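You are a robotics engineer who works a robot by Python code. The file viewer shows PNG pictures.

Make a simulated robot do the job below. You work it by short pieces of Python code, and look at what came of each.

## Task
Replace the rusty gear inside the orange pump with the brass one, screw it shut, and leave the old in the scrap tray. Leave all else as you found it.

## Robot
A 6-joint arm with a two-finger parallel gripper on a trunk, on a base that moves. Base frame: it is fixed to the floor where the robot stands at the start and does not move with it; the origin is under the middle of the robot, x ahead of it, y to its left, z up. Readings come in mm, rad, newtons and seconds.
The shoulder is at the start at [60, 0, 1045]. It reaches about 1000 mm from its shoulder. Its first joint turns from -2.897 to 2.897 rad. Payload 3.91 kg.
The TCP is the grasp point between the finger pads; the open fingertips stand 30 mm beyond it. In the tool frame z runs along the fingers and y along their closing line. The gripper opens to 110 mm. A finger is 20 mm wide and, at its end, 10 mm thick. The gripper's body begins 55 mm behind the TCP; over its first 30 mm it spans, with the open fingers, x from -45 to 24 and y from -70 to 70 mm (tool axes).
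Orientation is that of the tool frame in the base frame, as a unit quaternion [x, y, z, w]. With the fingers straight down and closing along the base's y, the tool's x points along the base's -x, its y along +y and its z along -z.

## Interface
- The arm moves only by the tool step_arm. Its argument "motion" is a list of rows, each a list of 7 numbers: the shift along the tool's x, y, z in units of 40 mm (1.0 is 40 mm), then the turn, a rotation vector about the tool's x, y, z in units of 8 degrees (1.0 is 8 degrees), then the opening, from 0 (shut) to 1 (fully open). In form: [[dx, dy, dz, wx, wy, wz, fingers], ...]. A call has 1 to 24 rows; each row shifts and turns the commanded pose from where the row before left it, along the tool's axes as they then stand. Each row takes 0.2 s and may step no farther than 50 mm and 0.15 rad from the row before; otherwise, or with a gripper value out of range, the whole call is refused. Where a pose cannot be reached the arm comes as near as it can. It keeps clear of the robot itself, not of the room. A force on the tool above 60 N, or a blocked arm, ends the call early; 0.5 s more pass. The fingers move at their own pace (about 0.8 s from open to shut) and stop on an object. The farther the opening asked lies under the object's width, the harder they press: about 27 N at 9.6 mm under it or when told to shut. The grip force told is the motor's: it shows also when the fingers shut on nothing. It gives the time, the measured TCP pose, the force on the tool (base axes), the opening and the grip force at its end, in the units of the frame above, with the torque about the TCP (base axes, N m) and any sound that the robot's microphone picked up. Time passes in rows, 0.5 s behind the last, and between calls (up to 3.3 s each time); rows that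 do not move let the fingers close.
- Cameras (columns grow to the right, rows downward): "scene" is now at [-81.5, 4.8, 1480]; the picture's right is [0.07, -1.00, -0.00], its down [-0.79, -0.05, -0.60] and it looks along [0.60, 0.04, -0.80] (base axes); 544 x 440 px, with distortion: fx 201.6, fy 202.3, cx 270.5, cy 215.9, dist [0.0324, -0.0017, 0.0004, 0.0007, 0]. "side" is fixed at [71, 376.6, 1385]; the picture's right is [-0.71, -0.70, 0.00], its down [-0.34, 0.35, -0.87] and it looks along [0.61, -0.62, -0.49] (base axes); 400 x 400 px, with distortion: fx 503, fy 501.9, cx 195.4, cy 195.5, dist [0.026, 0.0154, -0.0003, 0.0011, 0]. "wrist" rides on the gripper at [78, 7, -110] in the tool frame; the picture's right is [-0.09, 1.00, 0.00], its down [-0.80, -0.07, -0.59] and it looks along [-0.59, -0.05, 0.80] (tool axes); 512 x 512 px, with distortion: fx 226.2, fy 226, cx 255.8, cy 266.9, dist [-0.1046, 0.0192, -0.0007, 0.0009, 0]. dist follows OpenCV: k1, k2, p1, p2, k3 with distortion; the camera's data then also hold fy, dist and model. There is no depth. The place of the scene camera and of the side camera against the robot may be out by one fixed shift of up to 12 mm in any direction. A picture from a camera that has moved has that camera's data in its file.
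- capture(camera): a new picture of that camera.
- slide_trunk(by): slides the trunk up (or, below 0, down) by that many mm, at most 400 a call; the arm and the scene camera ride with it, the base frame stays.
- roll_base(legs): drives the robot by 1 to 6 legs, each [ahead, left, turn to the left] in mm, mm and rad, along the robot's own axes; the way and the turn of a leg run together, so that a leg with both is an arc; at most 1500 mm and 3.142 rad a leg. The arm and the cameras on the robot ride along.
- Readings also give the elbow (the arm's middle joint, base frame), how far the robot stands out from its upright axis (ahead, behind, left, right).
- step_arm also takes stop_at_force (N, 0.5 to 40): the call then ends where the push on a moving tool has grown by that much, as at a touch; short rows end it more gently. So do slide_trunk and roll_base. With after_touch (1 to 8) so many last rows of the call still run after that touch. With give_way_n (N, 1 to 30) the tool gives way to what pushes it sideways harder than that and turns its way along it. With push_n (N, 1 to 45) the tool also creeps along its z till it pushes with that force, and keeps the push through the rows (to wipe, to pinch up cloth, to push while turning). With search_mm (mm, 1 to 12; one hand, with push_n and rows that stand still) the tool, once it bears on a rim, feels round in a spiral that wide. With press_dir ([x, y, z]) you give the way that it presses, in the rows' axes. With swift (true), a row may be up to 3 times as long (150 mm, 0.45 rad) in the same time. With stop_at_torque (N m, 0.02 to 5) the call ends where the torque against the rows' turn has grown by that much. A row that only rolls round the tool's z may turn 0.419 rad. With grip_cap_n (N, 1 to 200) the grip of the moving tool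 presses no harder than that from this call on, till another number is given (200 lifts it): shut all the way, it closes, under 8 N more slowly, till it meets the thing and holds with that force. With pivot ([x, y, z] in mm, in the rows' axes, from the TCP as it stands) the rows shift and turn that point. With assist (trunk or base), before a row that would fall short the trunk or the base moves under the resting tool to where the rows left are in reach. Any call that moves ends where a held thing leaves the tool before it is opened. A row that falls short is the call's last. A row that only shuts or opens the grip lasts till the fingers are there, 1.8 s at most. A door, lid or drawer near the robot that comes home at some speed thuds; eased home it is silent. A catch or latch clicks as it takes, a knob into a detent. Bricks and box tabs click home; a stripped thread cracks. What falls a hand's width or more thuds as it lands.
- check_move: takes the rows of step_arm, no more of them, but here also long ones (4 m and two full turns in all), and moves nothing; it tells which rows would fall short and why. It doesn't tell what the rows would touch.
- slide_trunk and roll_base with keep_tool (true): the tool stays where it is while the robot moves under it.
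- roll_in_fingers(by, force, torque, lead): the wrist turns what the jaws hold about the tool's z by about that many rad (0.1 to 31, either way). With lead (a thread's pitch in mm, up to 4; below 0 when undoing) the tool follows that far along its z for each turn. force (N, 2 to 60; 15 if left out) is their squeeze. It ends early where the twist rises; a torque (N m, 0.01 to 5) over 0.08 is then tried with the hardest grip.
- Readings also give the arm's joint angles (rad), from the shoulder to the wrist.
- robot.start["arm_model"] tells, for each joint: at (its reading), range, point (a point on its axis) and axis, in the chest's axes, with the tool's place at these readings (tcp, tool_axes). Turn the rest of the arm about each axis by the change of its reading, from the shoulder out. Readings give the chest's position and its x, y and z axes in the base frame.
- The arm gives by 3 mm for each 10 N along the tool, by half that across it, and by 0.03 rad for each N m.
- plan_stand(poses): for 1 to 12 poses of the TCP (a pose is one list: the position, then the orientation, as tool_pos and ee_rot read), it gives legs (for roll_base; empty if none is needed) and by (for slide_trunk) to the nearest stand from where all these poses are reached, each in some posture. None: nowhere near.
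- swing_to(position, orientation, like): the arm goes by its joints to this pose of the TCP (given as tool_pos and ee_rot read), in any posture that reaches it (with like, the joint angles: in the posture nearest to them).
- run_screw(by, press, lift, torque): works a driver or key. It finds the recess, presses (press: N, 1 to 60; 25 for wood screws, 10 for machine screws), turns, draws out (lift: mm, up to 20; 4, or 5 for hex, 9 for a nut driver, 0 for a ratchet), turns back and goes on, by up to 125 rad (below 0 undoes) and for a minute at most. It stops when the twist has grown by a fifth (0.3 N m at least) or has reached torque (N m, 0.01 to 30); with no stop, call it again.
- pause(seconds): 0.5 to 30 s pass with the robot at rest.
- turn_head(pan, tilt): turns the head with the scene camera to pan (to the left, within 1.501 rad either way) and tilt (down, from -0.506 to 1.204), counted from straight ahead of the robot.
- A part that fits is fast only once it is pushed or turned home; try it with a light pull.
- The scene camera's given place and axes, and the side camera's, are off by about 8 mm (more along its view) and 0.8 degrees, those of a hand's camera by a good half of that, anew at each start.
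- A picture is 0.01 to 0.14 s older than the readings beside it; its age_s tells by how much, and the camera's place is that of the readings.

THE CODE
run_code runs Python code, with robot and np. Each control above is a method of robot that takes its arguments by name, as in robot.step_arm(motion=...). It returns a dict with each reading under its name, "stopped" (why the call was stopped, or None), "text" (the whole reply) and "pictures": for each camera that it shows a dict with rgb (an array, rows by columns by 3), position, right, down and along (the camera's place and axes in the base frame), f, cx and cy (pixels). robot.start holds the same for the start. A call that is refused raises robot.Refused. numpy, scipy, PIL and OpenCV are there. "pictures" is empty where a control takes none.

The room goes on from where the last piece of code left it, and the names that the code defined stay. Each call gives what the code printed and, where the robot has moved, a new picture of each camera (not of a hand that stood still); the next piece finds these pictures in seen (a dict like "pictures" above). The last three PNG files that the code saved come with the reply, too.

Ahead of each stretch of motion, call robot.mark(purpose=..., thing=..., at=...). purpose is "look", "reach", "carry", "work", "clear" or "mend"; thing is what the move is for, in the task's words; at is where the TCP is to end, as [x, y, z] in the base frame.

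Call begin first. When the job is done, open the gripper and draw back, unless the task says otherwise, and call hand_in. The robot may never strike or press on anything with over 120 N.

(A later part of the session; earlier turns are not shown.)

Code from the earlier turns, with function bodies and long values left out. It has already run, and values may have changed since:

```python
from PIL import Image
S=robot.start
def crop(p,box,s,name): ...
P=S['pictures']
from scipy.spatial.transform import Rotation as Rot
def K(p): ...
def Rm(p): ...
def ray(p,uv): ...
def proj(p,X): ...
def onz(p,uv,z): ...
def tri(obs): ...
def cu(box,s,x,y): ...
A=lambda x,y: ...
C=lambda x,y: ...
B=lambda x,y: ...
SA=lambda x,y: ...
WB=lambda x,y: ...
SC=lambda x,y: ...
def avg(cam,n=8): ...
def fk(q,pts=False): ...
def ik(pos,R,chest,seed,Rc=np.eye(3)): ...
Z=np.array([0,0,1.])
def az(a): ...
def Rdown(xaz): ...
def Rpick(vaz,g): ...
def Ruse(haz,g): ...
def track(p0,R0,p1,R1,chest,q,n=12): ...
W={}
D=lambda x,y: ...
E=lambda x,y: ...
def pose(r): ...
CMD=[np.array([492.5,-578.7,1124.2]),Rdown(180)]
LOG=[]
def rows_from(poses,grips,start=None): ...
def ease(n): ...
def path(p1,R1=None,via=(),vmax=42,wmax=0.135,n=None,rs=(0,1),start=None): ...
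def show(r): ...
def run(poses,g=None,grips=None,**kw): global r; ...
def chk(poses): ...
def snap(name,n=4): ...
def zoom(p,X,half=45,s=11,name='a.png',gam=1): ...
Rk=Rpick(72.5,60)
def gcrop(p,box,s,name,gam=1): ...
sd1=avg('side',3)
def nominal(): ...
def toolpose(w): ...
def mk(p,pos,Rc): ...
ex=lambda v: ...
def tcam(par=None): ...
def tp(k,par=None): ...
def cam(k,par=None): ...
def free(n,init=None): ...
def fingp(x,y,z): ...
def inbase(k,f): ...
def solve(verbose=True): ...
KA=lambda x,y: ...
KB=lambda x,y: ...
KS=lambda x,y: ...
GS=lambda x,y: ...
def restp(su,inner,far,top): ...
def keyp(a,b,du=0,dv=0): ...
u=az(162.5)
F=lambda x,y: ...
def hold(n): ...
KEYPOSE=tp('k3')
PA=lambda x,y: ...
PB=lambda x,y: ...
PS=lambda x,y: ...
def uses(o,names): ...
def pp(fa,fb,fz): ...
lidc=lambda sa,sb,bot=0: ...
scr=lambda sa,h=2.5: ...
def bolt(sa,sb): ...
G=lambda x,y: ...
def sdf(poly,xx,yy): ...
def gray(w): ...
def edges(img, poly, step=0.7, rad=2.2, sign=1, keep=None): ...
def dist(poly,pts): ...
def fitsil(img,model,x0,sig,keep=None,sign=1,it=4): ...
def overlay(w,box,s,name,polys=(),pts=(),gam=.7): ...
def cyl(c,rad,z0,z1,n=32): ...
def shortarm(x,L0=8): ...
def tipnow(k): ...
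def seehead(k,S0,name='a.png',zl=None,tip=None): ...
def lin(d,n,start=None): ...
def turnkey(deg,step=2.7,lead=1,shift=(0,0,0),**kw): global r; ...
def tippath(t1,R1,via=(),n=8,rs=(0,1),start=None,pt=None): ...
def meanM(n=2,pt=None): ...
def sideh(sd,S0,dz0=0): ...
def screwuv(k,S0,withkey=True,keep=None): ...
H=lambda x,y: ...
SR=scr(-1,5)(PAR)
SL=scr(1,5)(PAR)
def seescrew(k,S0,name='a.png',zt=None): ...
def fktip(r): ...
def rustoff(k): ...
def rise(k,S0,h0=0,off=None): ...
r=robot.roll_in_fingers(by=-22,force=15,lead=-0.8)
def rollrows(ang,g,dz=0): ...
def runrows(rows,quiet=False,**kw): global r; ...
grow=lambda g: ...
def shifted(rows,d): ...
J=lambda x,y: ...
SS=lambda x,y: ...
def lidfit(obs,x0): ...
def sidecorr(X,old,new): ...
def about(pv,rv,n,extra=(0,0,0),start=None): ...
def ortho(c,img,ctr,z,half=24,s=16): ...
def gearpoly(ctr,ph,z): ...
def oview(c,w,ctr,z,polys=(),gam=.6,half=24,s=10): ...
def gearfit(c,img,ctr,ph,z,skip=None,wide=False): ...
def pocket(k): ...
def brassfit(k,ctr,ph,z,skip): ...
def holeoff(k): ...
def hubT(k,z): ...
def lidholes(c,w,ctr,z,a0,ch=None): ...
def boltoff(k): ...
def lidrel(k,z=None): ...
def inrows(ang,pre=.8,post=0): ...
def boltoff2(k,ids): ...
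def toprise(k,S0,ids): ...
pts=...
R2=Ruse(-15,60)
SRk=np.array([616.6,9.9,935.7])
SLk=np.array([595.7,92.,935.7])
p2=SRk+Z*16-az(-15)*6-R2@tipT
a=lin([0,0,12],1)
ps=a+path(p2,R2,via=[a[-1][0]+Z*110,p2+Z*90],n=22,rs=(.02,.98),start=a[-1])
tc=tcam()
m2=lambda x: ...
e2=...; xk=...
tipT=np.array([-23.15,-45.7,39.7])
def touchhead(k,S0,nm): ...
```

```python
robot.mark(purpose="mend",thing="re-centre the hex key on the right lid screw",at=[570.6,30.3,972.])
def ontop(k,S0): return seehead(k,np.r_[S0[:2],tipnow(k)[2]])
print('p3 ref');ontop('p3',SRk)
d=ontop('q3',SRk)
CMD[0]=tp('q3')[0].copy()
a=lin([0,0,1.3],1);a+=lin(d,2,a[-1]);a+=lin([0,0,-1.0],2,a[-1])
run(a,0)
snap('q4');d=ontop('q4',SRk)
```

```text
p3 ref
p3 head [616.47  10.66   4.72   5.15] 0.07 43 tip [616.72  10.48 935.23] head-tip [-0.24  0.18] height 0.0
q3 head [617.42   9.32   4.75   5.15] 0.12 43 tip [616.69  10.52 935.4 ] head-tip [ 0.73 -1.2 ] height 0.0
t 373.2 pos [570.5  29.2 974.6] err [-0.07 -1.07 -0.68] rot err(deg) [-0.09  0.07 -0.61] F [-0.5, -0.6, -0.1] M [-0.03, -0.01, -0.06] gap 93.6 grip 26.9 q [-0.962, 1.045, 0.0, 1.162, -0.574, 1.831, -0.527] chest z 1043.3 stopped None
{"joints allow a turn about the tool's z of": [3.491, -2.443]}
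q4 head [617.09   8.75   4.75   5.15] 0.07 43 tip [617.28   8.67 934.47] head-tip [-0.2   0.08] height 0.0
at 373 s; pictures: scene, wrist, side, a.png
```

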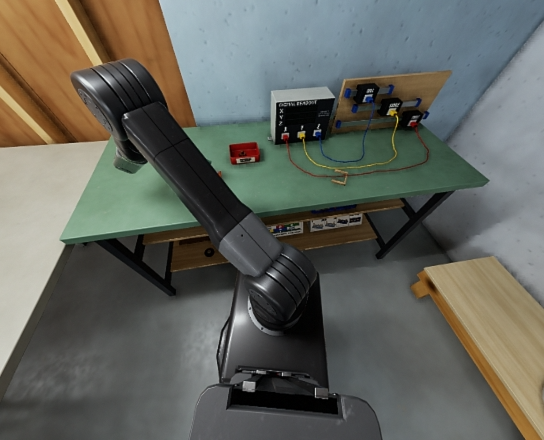

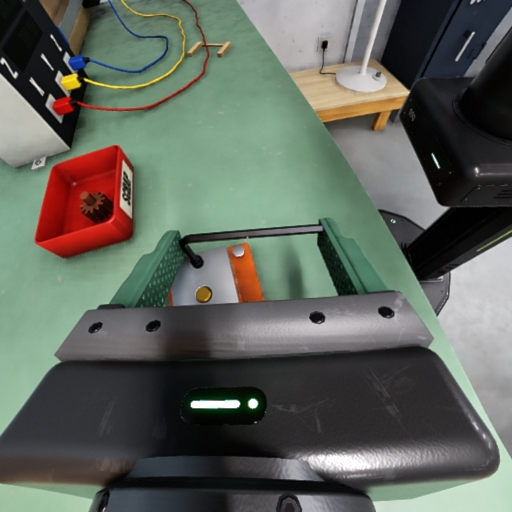

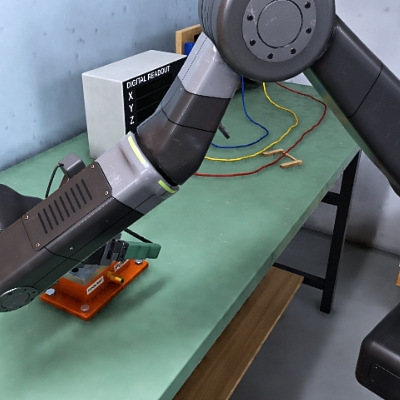

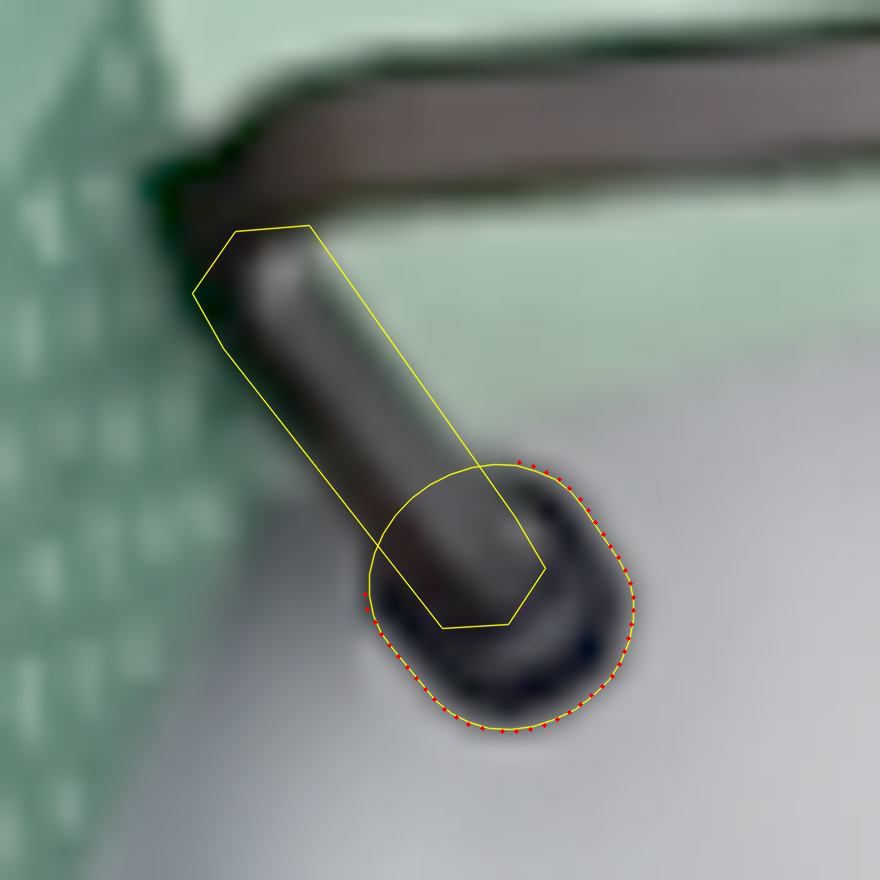

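```python
robot.mark(purpose="work",thing="set the hex key in the right lid screw",at=[566.,5.,972.])
for i in range(4):
    turnkey(17,step=2.5,push_n=5,stop_at_torque=.1,lead=1 if i==0 else 0)
    k='q5%d'%i;snap(k);d=ontop(k,SRk)
    if r['stopped'] or tipnow(k)[2]<933.7 or np.linalg.norm(d)>.7: break
```

```text
t 375.3 pos [565.2  16.2 972.9] err [-1.45  0.52 -2.38] rot err(deg) [-0.44 -0.67 -0.67] F [0.8, -1.1, 4.7] M [-0.03, -0.26, -0.04] gap 93.6 grip 26.6 q [-1.007, 0.96, 0.0, 1.395, -0.756, 1.604, -0.581] chest z 1043.4 stopped None
{"joints allow a turn about the tool's z of": [3.491, -2.269]}
turned 17 heading -70.4 tip [616.34   9.5  933.65] M about tip [0.04 0.01 0.01]
q50 head [616.73   8.97   4.73   5.15] 0.08 43 tip [616.85   8.77 934.45] head-tip [-0.12  0.2 ] height 0.0
t 377.1 pos [567.3   0.4 972. ] err [ 0.13 -0.19 -3.28] rot err(deg) [-0.14 -0.98 -0.32] F [3.5, -0.3, 5.1] M [0.04, -0.36, -0.01] gap 93.6 grip 26.9 q [-1.021, 0.869, 0.0, 1.63, -0.976, 1.367, -0.592] chest z 1043.4 stopped None
{"joints allow a turn about the tool's z of": [3.491, -2.269]}
turned 17 heading -52.9 tip [618.25   9.31 932.94] M about tip [0.01 0.04 0.04]
q51 head [618.73   9.67   4.73   5.15] 0.1 43 tip [618.75   9.49 934.15] head-tip [-0.02  0.17] height 0.0
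t 379.0 pos [572.3 -12.5 971.1] err [ 0.22  1.18 -4.18] rot err(deg) [ 0.16 -0.53 -0.7 ] F [4.2, 2.1, 2.6] M [0.13, -0.23, -0.05] gap 93.6 grip 26.6 q [-0.984, 0.792, 0.0, 1.841, -1.262, 1.147, -0.552] chest z 1043.4 stopped None
{"joints allow a turn about the tool's z of": [3.491, -2.443]}
turned 17 heading -36.4 tip [618.26  10.62 931.69] M about tip [-0.01  0.06 -0.05]
q52 head [619.81  10.37   4.65   5.16] 0.24 42 tip [618.37  10.37 931.78] head-tip [ 1.44 -0.  ] height 0.0
at 379 s; pictures: scene, wrist, side, a.png
```

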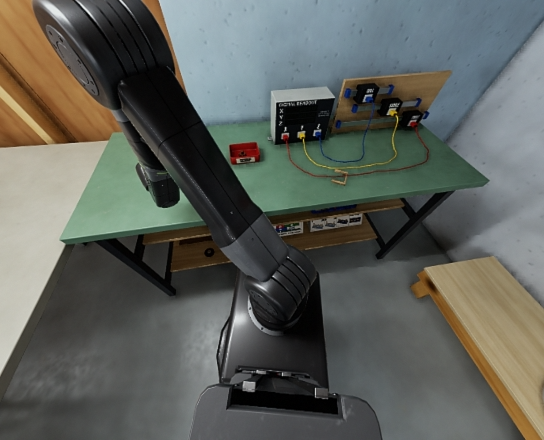

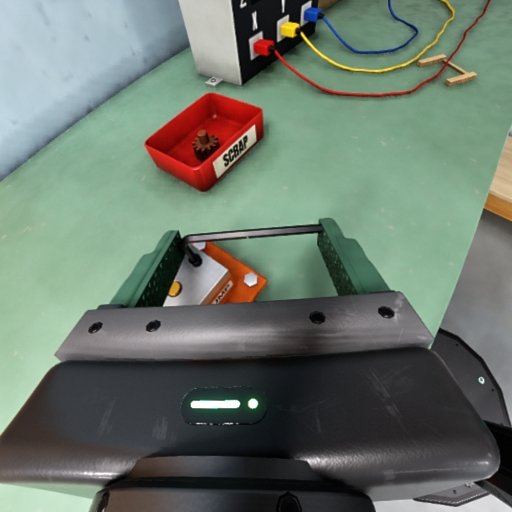

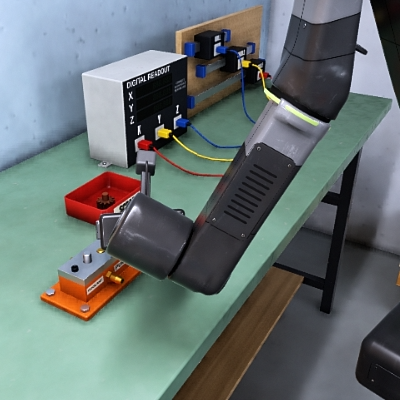

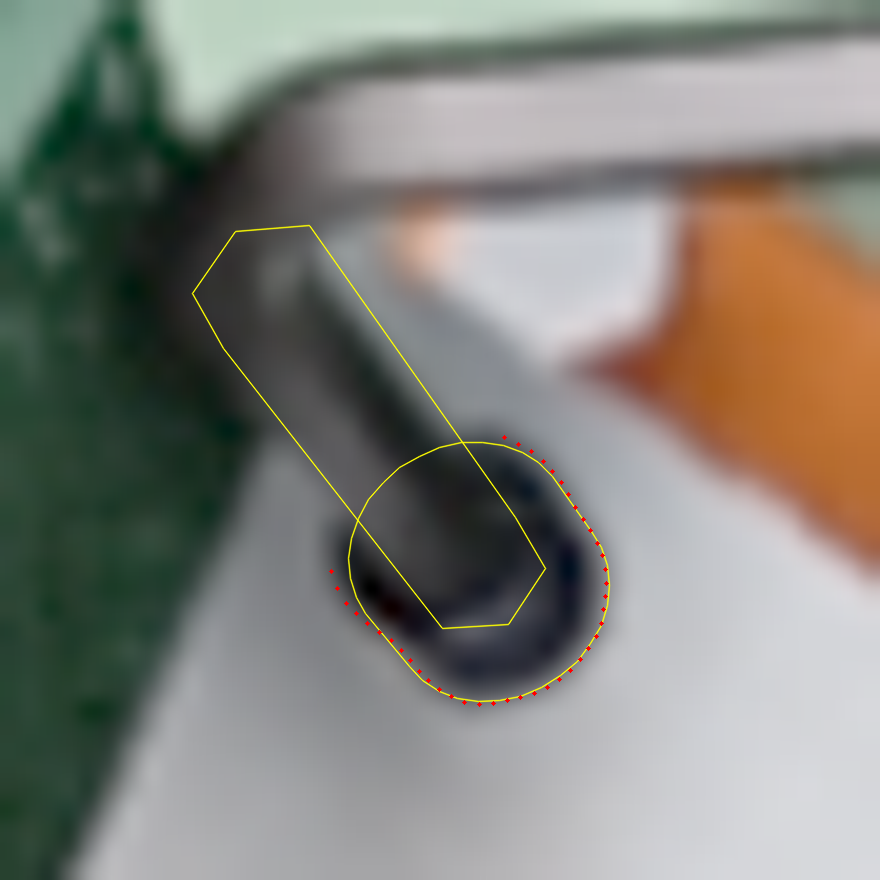

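```python
robot.mark(purpose="work",thing="tighten the right lid screw with the hex key",at=[566.,5.,971.])
CMD[0][2]=r['tool_pos'][2]
turnkey(-22,step=1.0,push_n=6,stop_at_torque=.2,lead=1,shift=(.5,.2,0))
if not r['stopped']: turnkey(-20,step=1.0,push_n=6,stop_at_torque=.2,lead=0)
snap('q6');d=ontop('q6',SRk)
```

```text
t 386.5 pos [566.3   5.8 970.3] err [-0.75  0.59 -0.8 ] rot err(deg) [ 0.04 -0.38 -0.32] F [1.5, -1.4, 5.2] M [0.04, -0.23, 0.14] gap 93.6 grip 27.2 q [-1.019, 0.897, 0.0, 1.56, -0.901, 1.429, -0.599] chest z 1043.4 stopped None
{"joints allow a turn about the tool's z of": [3.491, -2.269]}
turned -22 heading -58.1 tip [617.43  10.42 930.74] M about tip [0.07 0.1  0.22]
t 392.0 pos [568.1  21.6 970.8] err [-0.35 -1.29 -0.3 ] rot err(deg) [-0.38 -0.35 -0.2 ] F [-1.2, -3.6, 5.6] M [0.01, -0.14, 0.28] gap 93.6 grip 26.6 q [-0.99, 1.004, 0.0, 1.29, -0.674, 1.703, -0.562] chest z 1043.4 stopped None
{"joints allow a turn about the tool's z of": [3.491, -2.443]}
turned -20 heading -78.1 tip [617.74   8.35 931.29] M about tip [0.23 0.09 0.47]
q6 head [618.8    7.79   4.82   5.15] 0.07 44 tip [617.61   8.68 932.18] head-tip [ 1.19 -0.89] height 0.0
at 392 s; pictures: scene, wrist, side, a.png
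```

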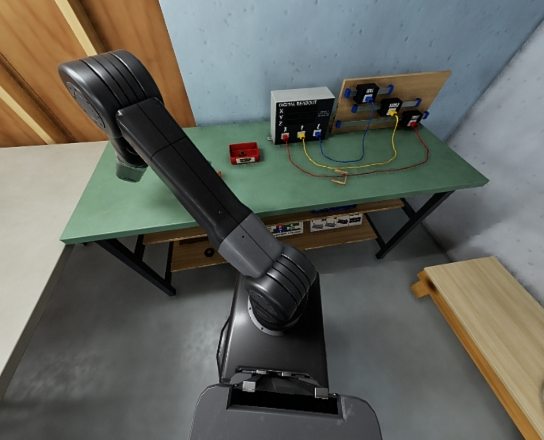

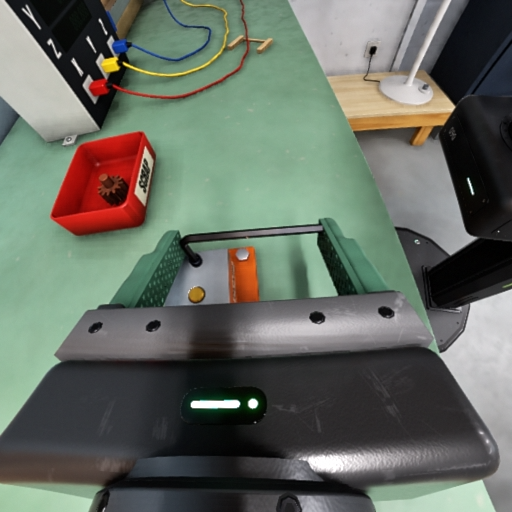

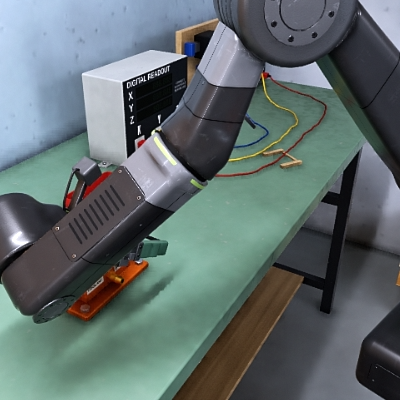

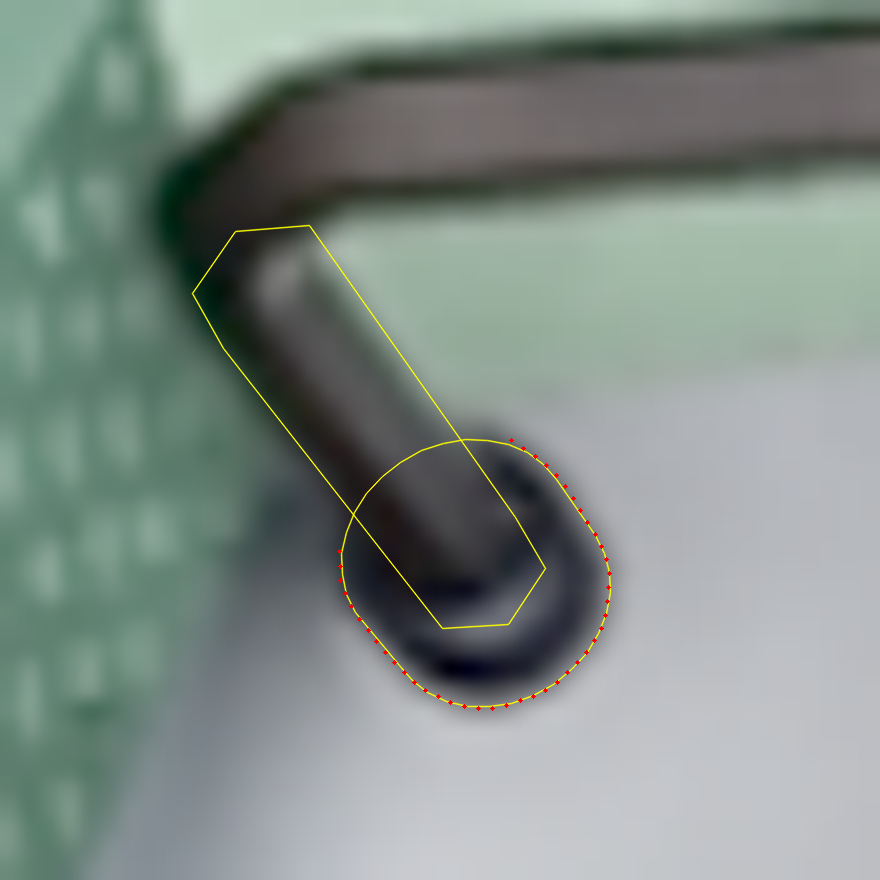

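```python
CMD[0][2]=r['tool_pos'][2]
robot.mark(purpose="carry",thing="hex key to the left lid screw",at=list(map(float,SLk-Ruse(8,60)@tipT)))
t0=CMD[0]+CMD[1]@tipT
a=about(t0,Z*5,2,extra=(0,0,1));a+=lin([0,0,7],2,a[-1])
run(a,0,stop_at_force=14)
if not r['stopped']:
    snap('q7');print(tipnow('q7'));CMD[0]=tp('q7')[0].copy()
    R2=Ruse(8,60);t1=SLk+Z*4.5;t0=CMD[0]+CMD[1]@tipT
    ps=tippath(t1,R2,via=[t0+Z*36,t1+Z*36],n=13)
    run(ps,0)
    snap('q8');d=seehead('q8',SLk-Z*.4)
```

```text
t 393.3 pos [567.8  18.6 976.8] err [ 0.27  0.07 -2.  ] rot err(deg) [-0.24  0.24 -0.91] F [0.5, 0.9, -0.6] M [0.01, 0.04, 0.01] gap 93.6 grip 26.7 q [-0.998, 0.97, 0.0, 1.344, -0.714, 1.653, -0.593] chest z 1043.4 stopped None
{"joints allow a turn about the tool's z of": [3.491, -2.269]}
[617.73   9.25 937.57]
t 396.1 pos [576.   43.3 980.6] err [-3.48 -0.27  0.5 ] rot err(deg) [-0.29  0.22 -0.87] F [-0.5, -0.4, -1.1] M [-0.04, -0.03, 0.01] gap 93.6 grip 26.8 q [-0.784, 0.679, 0.0, 2.033, -2.232, 0.737, -0.393] chest z 1044.6 stopped None
{"joints allow a turn about the tool's z of": [3.316, -2.618]}
q8 head [595.52  93.36   4.67   5.15] 0.09 40 tip [593.54  90.87 940.77] head-tip [1.99 2.49] height 5.47490415245511
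at 396 s; pictures: scene, wrist, side, a.png
```

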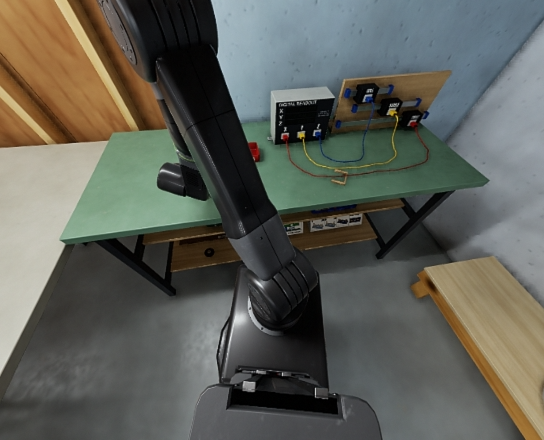

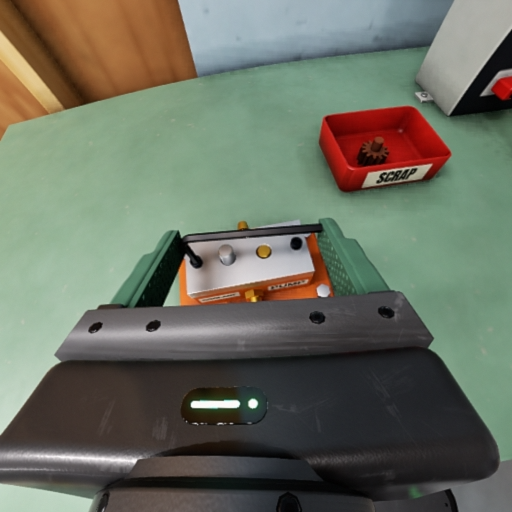

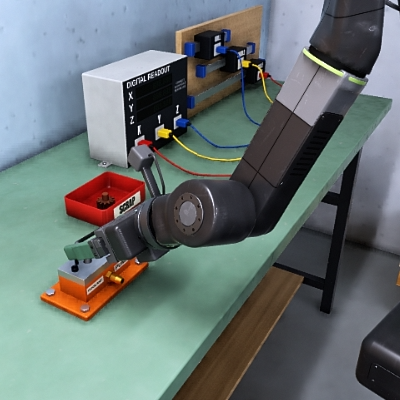

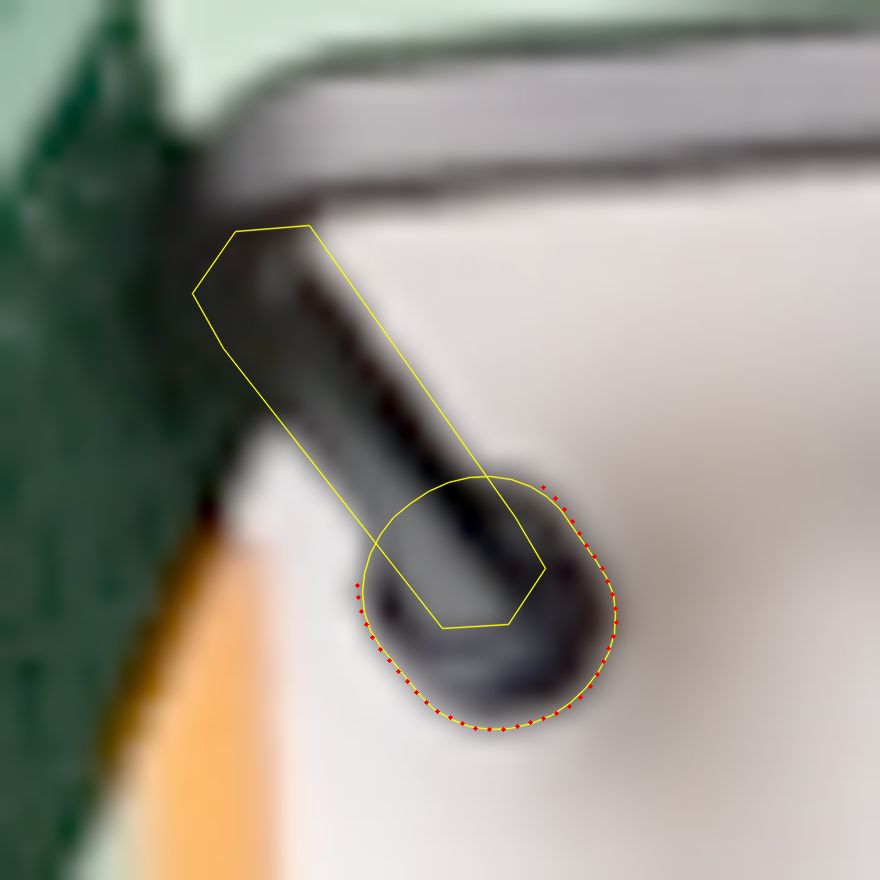

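```python
def refd():
    h=CMD[1][:,2].copy();h[2]=0;h/=np.linalg.norm(h);return -.16*h+.19*np.cross(h,Z)
robot.mark(purpose="work",thing="tighten the left lid screw with the hex key",at=list(map(float,SLk-Z*3-Ruse(-60,60)@tipT)))
CMD[0]=tp('q8')[0].copy()
run(lin(d-refd()-Z*3,2),0);snap('q9');d=seehead('q9',SLk-Z*.6)-refd()
a=lin(d,1);run(a+lin(-Z*6,12,a[-1]),0,stop_at_force=2.5)
snap('q10');CMD[0],CMD[1]=tp('q10')[0].copy(),LOG[-1][2].copy();d=ontop('q10',SLk)-refd();print(d)
```

```text
t 396.7 pos [579.6  46.1 978.7] err [0.73 0.58 0.8 ] rot err(deg) [-0.23  0.12 -0.98] F [-0.3, -0.1, 0.1] M [0.01, 0.0, 0.05] gap 93.6 grip 26.7 q [-0.785, 0.691, 0.0, 2.019, -2.225, 0.737, -0.396] chest z 1044.6 stopped None
{"joints allow a turn about the tool's z of": [3.316, -2.618]}
q9 head [595.66  92.52   4.63   5.15] 0.12 42 tip [596.99  93.98 938.19] head-tip [-1.34 -1.46] height 3.0920426962065903
t 399.4 pos [579.1  45.3 973.3] err [1.43 1.03 1.4 ] rot err(deg) [-0.12 -0.02 -0.92] F [2.1, 1.1, 0.7] M [0.05, -0.08, -0.07] gap 93.6 grip 26.8 q [-0.785, 0.698, 0.0, 2.025, -2.238, 0.745, -0.38] chest z 1044.5 stopped stopped in row 11: the force on the tool changed by as much as was asked; the commanded pose now lies on the row's line, as far along as the tool got
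{"joints allow a turn about the tool's z of": [3.316, -2.618], 'stopped in row 11': "the force on the tool changed by as much as was asked; the commanded pose now lies on the row's line, as far along as the tool got"}
q10 head [596.82  93.08   4.63   5.16] 0.14 42 tip [596.9   93.13 934.01] head-tip [-0.08 -0.06] height 0.0
[0.05 0.15 0.  ]
at 399 s; pictures: scene, wrist, side, a.png
```

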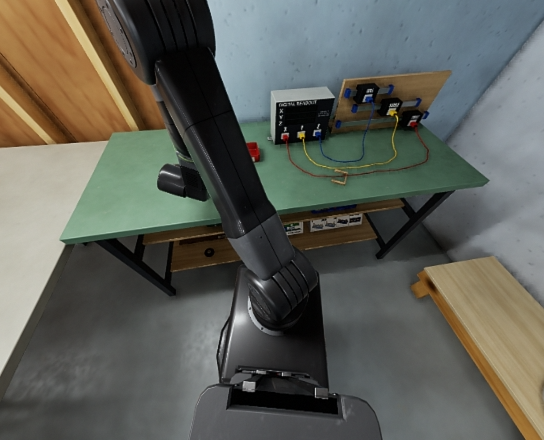

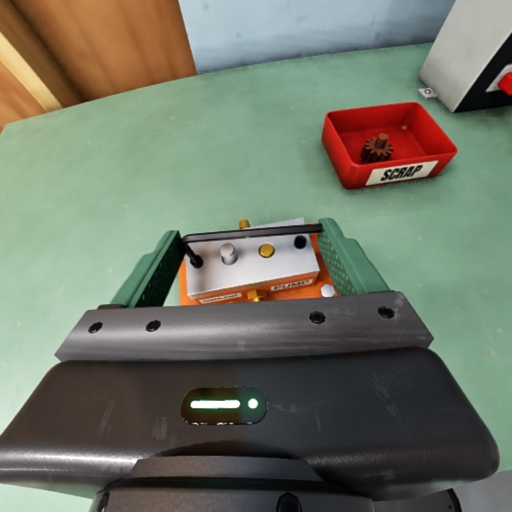

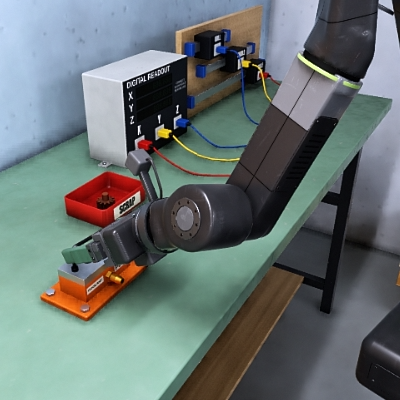

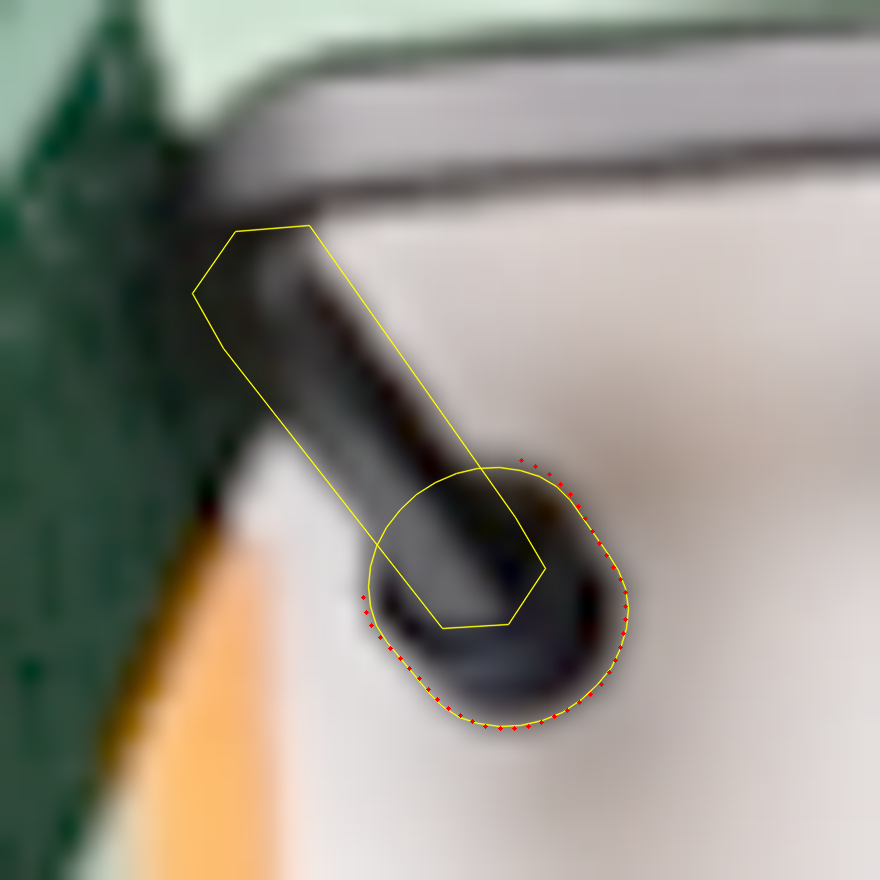

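```python
def Mz():
    p,R=pose(r);return (np.array(r['moment'])-np.cross(R@tipT/1000,r['contact_force']))[2]
def heading(): R=pose(r)[1];return np.degrees(np.arctan2(R[1,2],R[0,2]))
for i in range(6):
    mz=Mz() if i else 0
    if mz>.42 or heading()<-83: break
    ang=min(24 if mz<.12 else (.49-mz)/.0125,heading()+85)
    turnkey(-ang,step=2.0,push_n=5.5,stop_at_torque=.35,lead=1 if i==0 else 0,shift=(.3,.15,0) if i==0 else (0,0,0))
    k='q11%d'%i;snap(k);d=ontop(k,SLk)-refd()
    if r['stopped'] or (tipnow(k)[2]>933.3 and np.linalg.norm(d)>.7): break
```

```text
t 402.4 pos [561.7  55.2 971.1] err [-0.15 -0.79 -2.89] rot err(deg) [-0.4  -0.12 -0.82] F [0.9, -2.1, 3.9] M [0.04, -0.19, -0.12] gap 93.6 grip 27.7 q [-1.035, 0.782, 0.0, 1.871, -1.511, 1.005, -0.574] chest z 1044.6 stopped None
{"joints allow a turn about the tool's z of": [3.491, -2.443]}
turned -24 heading -17.0 tip [596.84  92.07 931.02] M about tip [-0.02 -0.02 -0.01]
q110 head [598.39  92.74   4.76   5.16] 0.16 43 tip [596.84  92.45 931.2 ] head-tip [1.55 0.28] height 0.0
t 405.2 pos [549.4  72.  970.4] err [-0.12 -1.29 -3.59] rot err(deg) [-0.32 -0.18 -0.55] F [0.5, -5.4, 4.5] M [0.07, -0.2, 0.11] gap 93.6 grip 27.1 q [-1.129, 0.894, 0.0, 1.588, -1.049, 1.316, -0.66] chest z 1044.5 stopped None
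{"joints allow a turn about the tool's z of": [3.665, -2.269]}
turned -24 heading -40.6 tip [596.56  91.68 930.54] M about tip [0.2  0.03 0.37]
q111 head [598.85  91.5    4.75   5.16] 0.15 43 tip [597.24  91.62 930.92] head-tip [ 1.62 -0.12] height 0.0
t 406.6 pos [547.5  80.  971.2] err [ 0.64 -1.07 -2.79] rot err(deg) [-0.54 -0.34 -0.27] F [1.7, -6.7, 5.0] M [0.11, -0.31, 0.1] gap 93.6 grip 26.9 q [-1.134, 0.942, 0.0, 1.463, -0.923, 1.449, -0.663] chest z 1044.6 stopped None
{"joints allow a turn about the tool's z of": [3.665, -2.269]}
turned -9.2 heading -49.6 tip [597.3   91.95 931.48] M about tip [0.32 0.01 0.45]
q112 head [598.64  90.88   4.78   5.15] 0.14 43 tip [597.    91.26 932.03] head-tip [ 1.63 -0.39] height 0.0
at 407 s; pictures: scene, wrist, side, a.png
```

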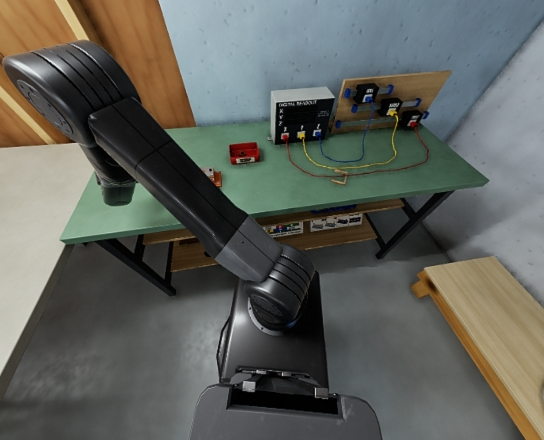

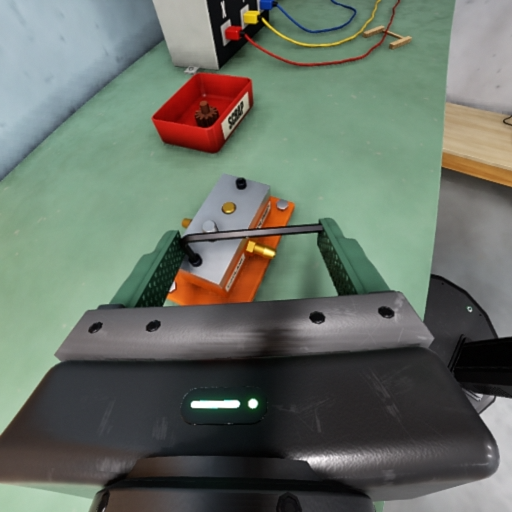

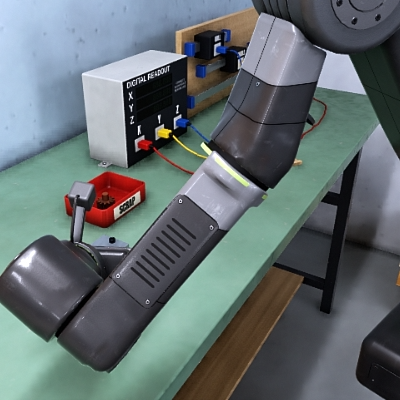

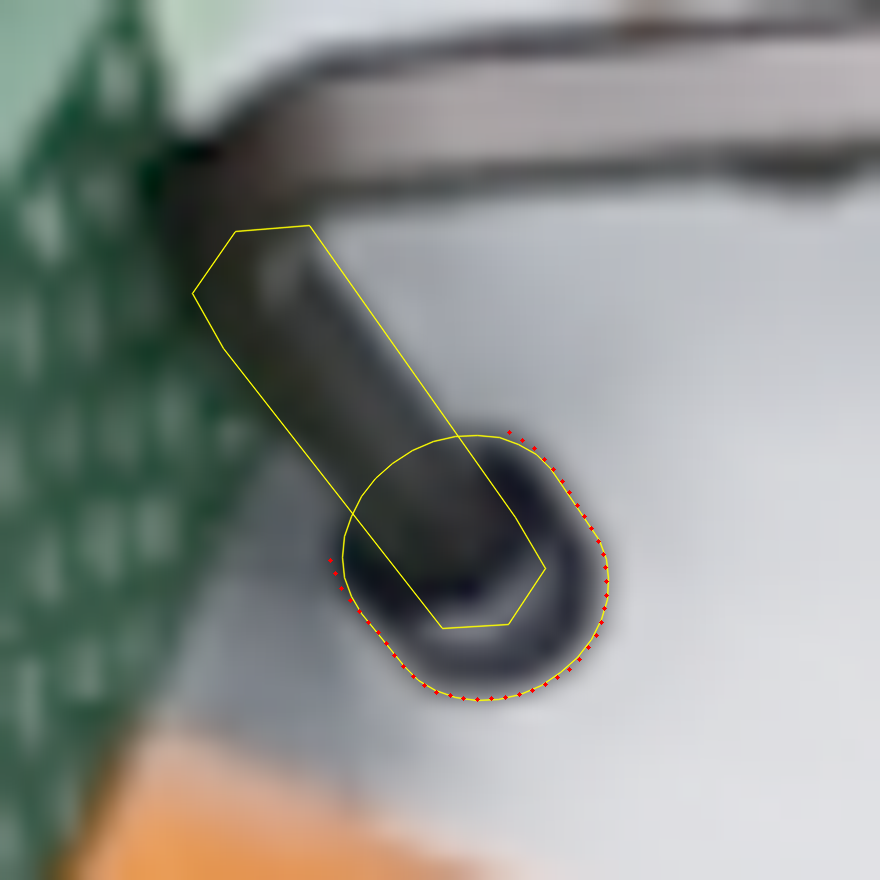

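```python
CMD[0][2]=r['tool_pos'][2]
robot.mark(purpose="carry",thing="hex key back to its rest",at=list(map(float,KEYPOSE[0])))
t0=CMD[0]+CMD[1]@tipT
a=about(t0,Z*5,2,extra=(.2,-.7,1));a+=lin([0,0,8],2,a[-1])
run(a,0,stop_at_force=16)
if not r['stopped']:
    snap('q12');print(tipnow('q12'));CMD[0]=tp('q12')[0].copy()
    pg=KEYPOSE[0]
    ps=path(pg+Z*9,ex(Z*.4)@Rk,via=[CMD[0]+Z*150,pg+Z*130],n=23,rs=(.03,.95));print(np.array([p+R@tipT for p,R in ps[:6]]))
    run(ps,0)
    snap('k10');print(tp('k10')[0]-KEYPOSE[0],np.degrees(Rot.from_matrix(tp('k10')[1]@KEYPOSE[1].T).as_rotvec()))
    overlay(W['k10'],(160,175,340,275),6,'a.png',[],proj(cam('k10'),pts))
```

```text
t 407.8 pos [547.   76.  978.8] err [-1.34 -0.11 -1.4 ] rot err(deg) [-0.22  0.03 -0.28] F [-0.3, 0.1, 0.8] M [0.0, 0.02, 0.04] gap 93.6 grip 27.0 q [-1.134, 0.901, 0.0, 1.527, -0.977, 1.384, -0.682] chest z 1045.1 stopped None
{"joints allow a turn about the tool's z of": [3.665, -2.269]}
[595.95  92.92 939.24]
[[ 595.91   93.18  942.84]
 [ 596.25   91.39  953.24]
 [ 597.65   84.01  969.03]
 [ 600.9    67.09  986.02]
 [ 606.08   40.2  1000.49]
 [ 612.95    4.66 1011.43]]
t 413.3 pos [ 654.7 -537.1  922.6] err [-6.63 -0.02  1.46] rot err(deg) [-0.18  0.21 -0.88] F [-0.3, -0.5, -0.6] M [0.04, 0.01, 0.02] gap 93.6 grip 27.1 q [0.557, 0.906, 0.0, 1.173, 0.532, 1.248, -2.035] chest z 1044.0 stopped None
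{"joints allow a turn about the tool's z of": [5.061, -0.873]}
[-6.54 -0.7  11.16] [-0.2   0.09 -0.66]
at 413 s; pictures: scene, wrist, side, a.png
```

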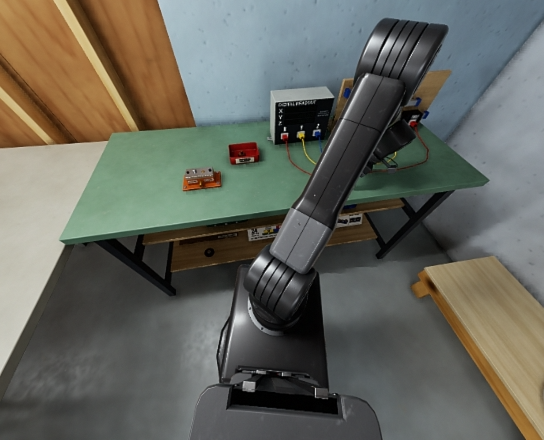

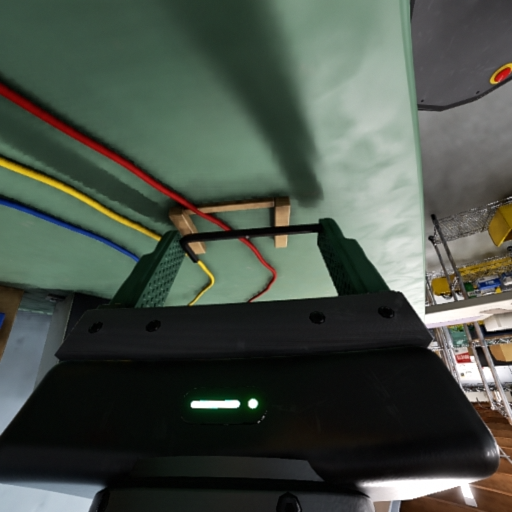

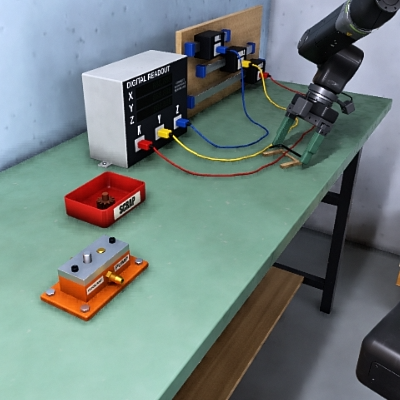

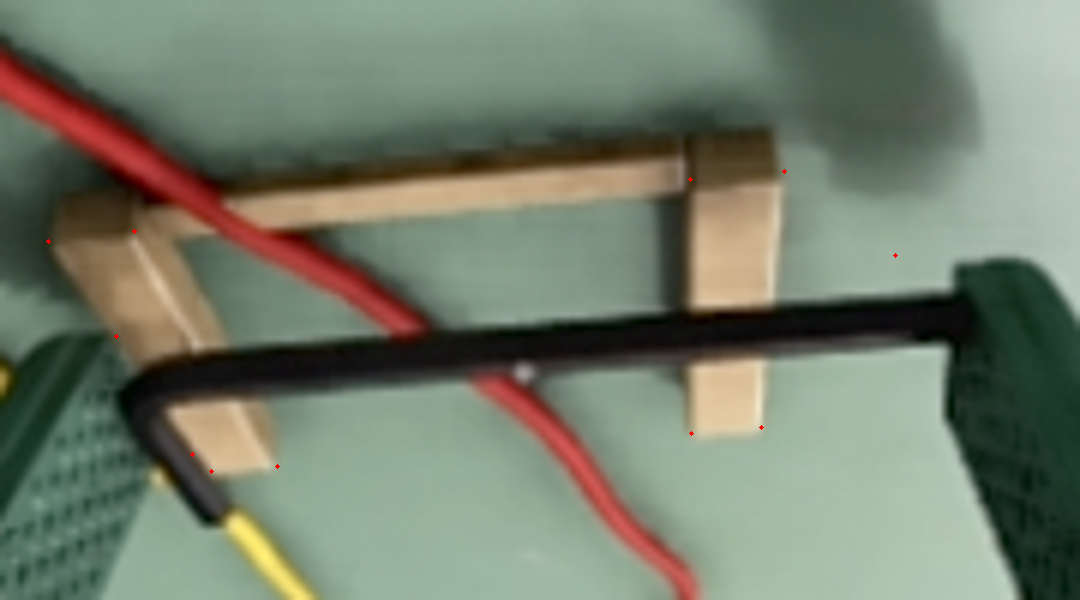

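```python
CMD[0],CMD[1]=[x.copy() for x in tp('k10')]
t1=KEYPOSE[0]+np.array([-1.3,.2,3.5])
run(path(t1,KEYPOSE[1],via=[t1+Z*5],n=3),0)
snap('k11');dd=KEYPOSE[0]+u*.5-tp('k11')[0];print(dd)
CMD[0]=tp('k11')[0].copy()
a=lin([dd[0],dd[1],dd[2]*.3],1);a+=lin([0,0,dd[2]*.7],2,a[-1])
run(a,0,stop_at_force=4)
snap('k12');print(tp('k12')[0]-KEYPOSE[0])
im=np.concatenate([W[k]['rgb'][195:275,160:340] for k in ['k3','k12']],0)
Image.fromarray((255*(im/255)**.7).astype(np.uint8)).resize((180*6,160*6),Image.BICUBIC).save('a.png')
```

```text
t 414.3 pos [ 660.6 -536.4  914.5] err [ 0.57  0.48 -1.14] rot err(deg) [-0.13  0.09  0.52] F [-0.2, -0.5, -0.3] M [0.03, 0.04, 0.01] gap 93.6 grip 27.3 q [0.552, 0.927, 0.0, 1.154, 0.531, 1.251, -2.047] chest z 1043.9 stopped None
{"joints allow a turn about the tool's z of": [5.061, -0.873]}
[ 0.07  0.16 -2.7 ]
t 415.1 pos [ 661.  -538.2  913.5] err [ 0.14 -1.27  1.36] rot err(deg) [-0.09  0.02  0.43] F [-0.6, 0.3, -0.2] M [-0.02, -0.01, -0.04] gap 93.6 grip 26.9 q [0.552, 0.93, 0.0, 1.154, 0.532, 1.248, -2.047] chest z 1044.0 stopped None
{"joints allow a turn about the tool's z of": [5.061, -0.873]}
[-0.14 -1.46  2.07]
at 415 s; pictures: scene, wrist, side, a.png
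```

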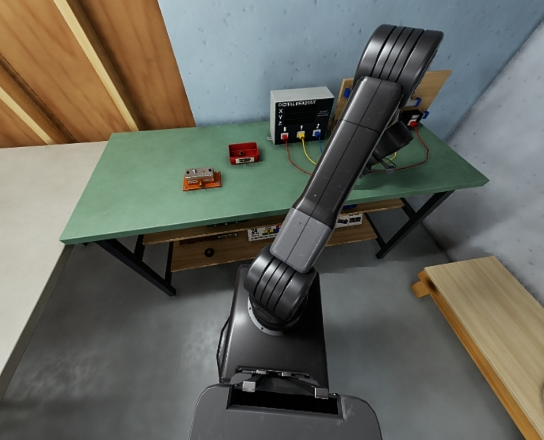

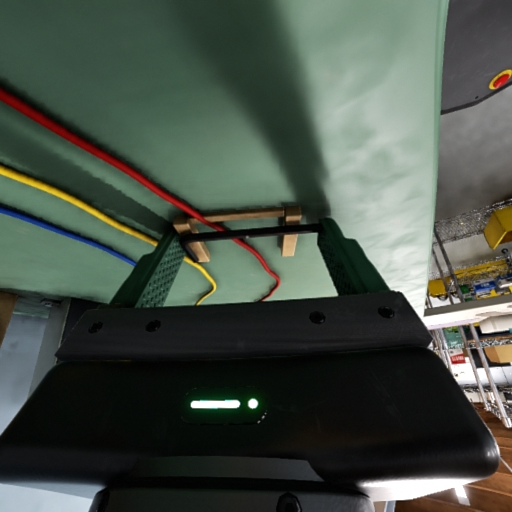

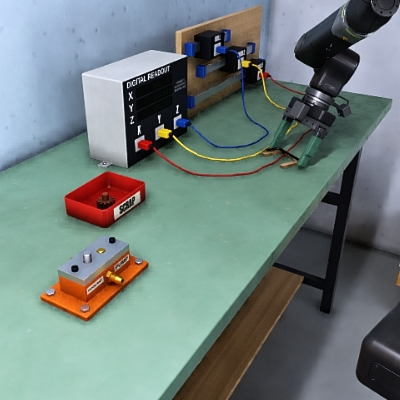

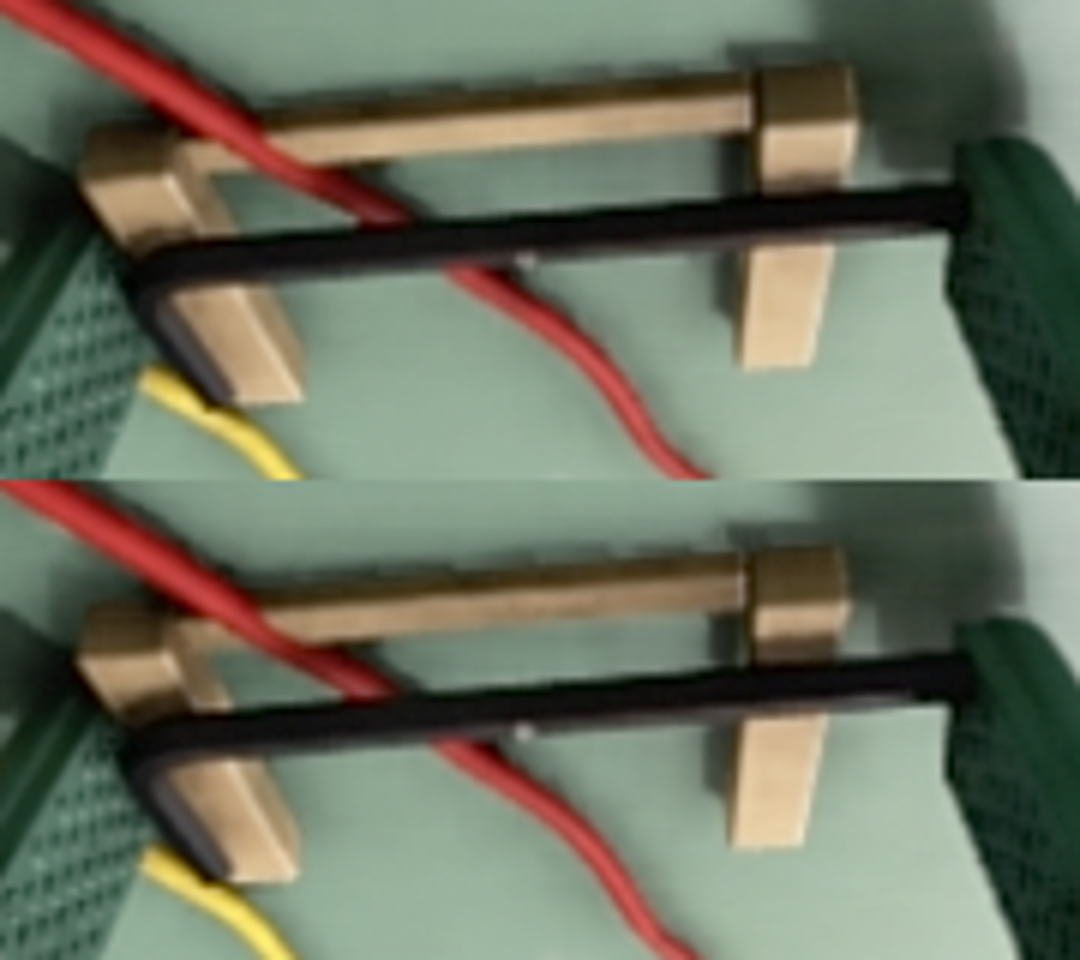

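```python
run(lin([0,.5,-1.8],2),0,stop_at_force=3)
robot.mark(purpose="clear",thing="hex key",at=[520.,-570.,1100.])
run(hold(1),103/110)
a=lin([0,0,14],2)
ps=a+path([520,-570,1100],Rdown(-120),via=[a[-1][0]+Z*130],n=9,rs=(.15,1),start=a[-1])
run(ps,grips=[103/110]*4+[1.0]*7)
sd5=avg('side',4)
im=np.concatenate([sd['rgb'][165:325,35:195] for sd in (P['side'],sd5)],1);Image.fromarray(im).resize((320*4,160*4),Image.BICUBIC).save('a.png')
im=np.concatenate([sd['rgb'][130:180,245:320] for sd in (P['side'],sd5)],0);Image.fromarray(im).resize((750,1000),Image.BICUBIC).save('b.png')
df=np.abs(sd5['rgb'].astype(float)-P['side']['rgb']).max(2);Image.fromarray(np.clip(df*3,0,255).astype(np.uint8)).resize((800,800)).save('c.png')
for sd in [sd1,sd5]: print(sideh(sd,SL),sideh(sd,SR))
print({k for q,_,_ in LOG for k in q if k not in S})
```

```text
t 415.7 pos [ 660.9 -538.5  911.6] err [ 0.04 -2.07  1.26] rot err(deg) [-0.09 -0.15  0.46] F [0.1, 0.5, 3.5] M [-0.05, -0.15, -0.03] gap 93.6 grip 27.0 q [0.552, 0.932, 0.0, 1.155, 0.534, 1.244, -2.053] chest z 1044.0 stopped None
{"joints allow a turn about the tool's z of": [5.061, -0.873]}
t 416.5 pos [ 661.3 -536.6  910.9] err [ 0.44 -0.17  0.56] rot err(deg) [-0.   -0.09  0.48] F [-0.1, -0.2, 2.0] M [-0.03, -0.03, -0.04] gap 102.5 grip 0.0 q [0.552, 0.934, 0.0, 1.155, 0.534, 1.244, -2.053] chest z 1043.9 stopped None
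{'mean force': [-0.05, 0.23, 2.02], "joints allow a turn about the tool's z of": [5.061, -0.873]}
t 419.3 pos [ 521.8 -569.9 1102.2] err [1.8 0.1 2.2] rot err(deg) [-0.    0.    0.41] F [-0.6, 0.4, 0.9] M [0.02, -0.01, 0.03] gap 109.9 grip 0.1 q [0.536, 0.421, 0.0, 1.44, -0.003, 1.281, -1.59] chest z 1043.6 stopped None
{"joints allow a turn about the tool's z of": [4.538, -1.396]}
(array([-0.23,  0.28,  4.79]), np.float64(0.07)) (array([-0.1 , -0.02,  4.86]), np.float64(0.08))
(array([-0.22,  0.29,  4.8 ]), np.float64(0.08)) (array([-0.12, -0.03,  4.84]), np.float64(0.09))
{'stopped in row 5', 'stopped in row 7', 'stopped in row 9', 'mean force', 'stopped in row 16', 'stopped in row 11', 'stopped in row 13', "joints allow a turn about the tool's z of"}
at 419 s; pictures: scene, wrist, side, a.png, b.png, c.png
```

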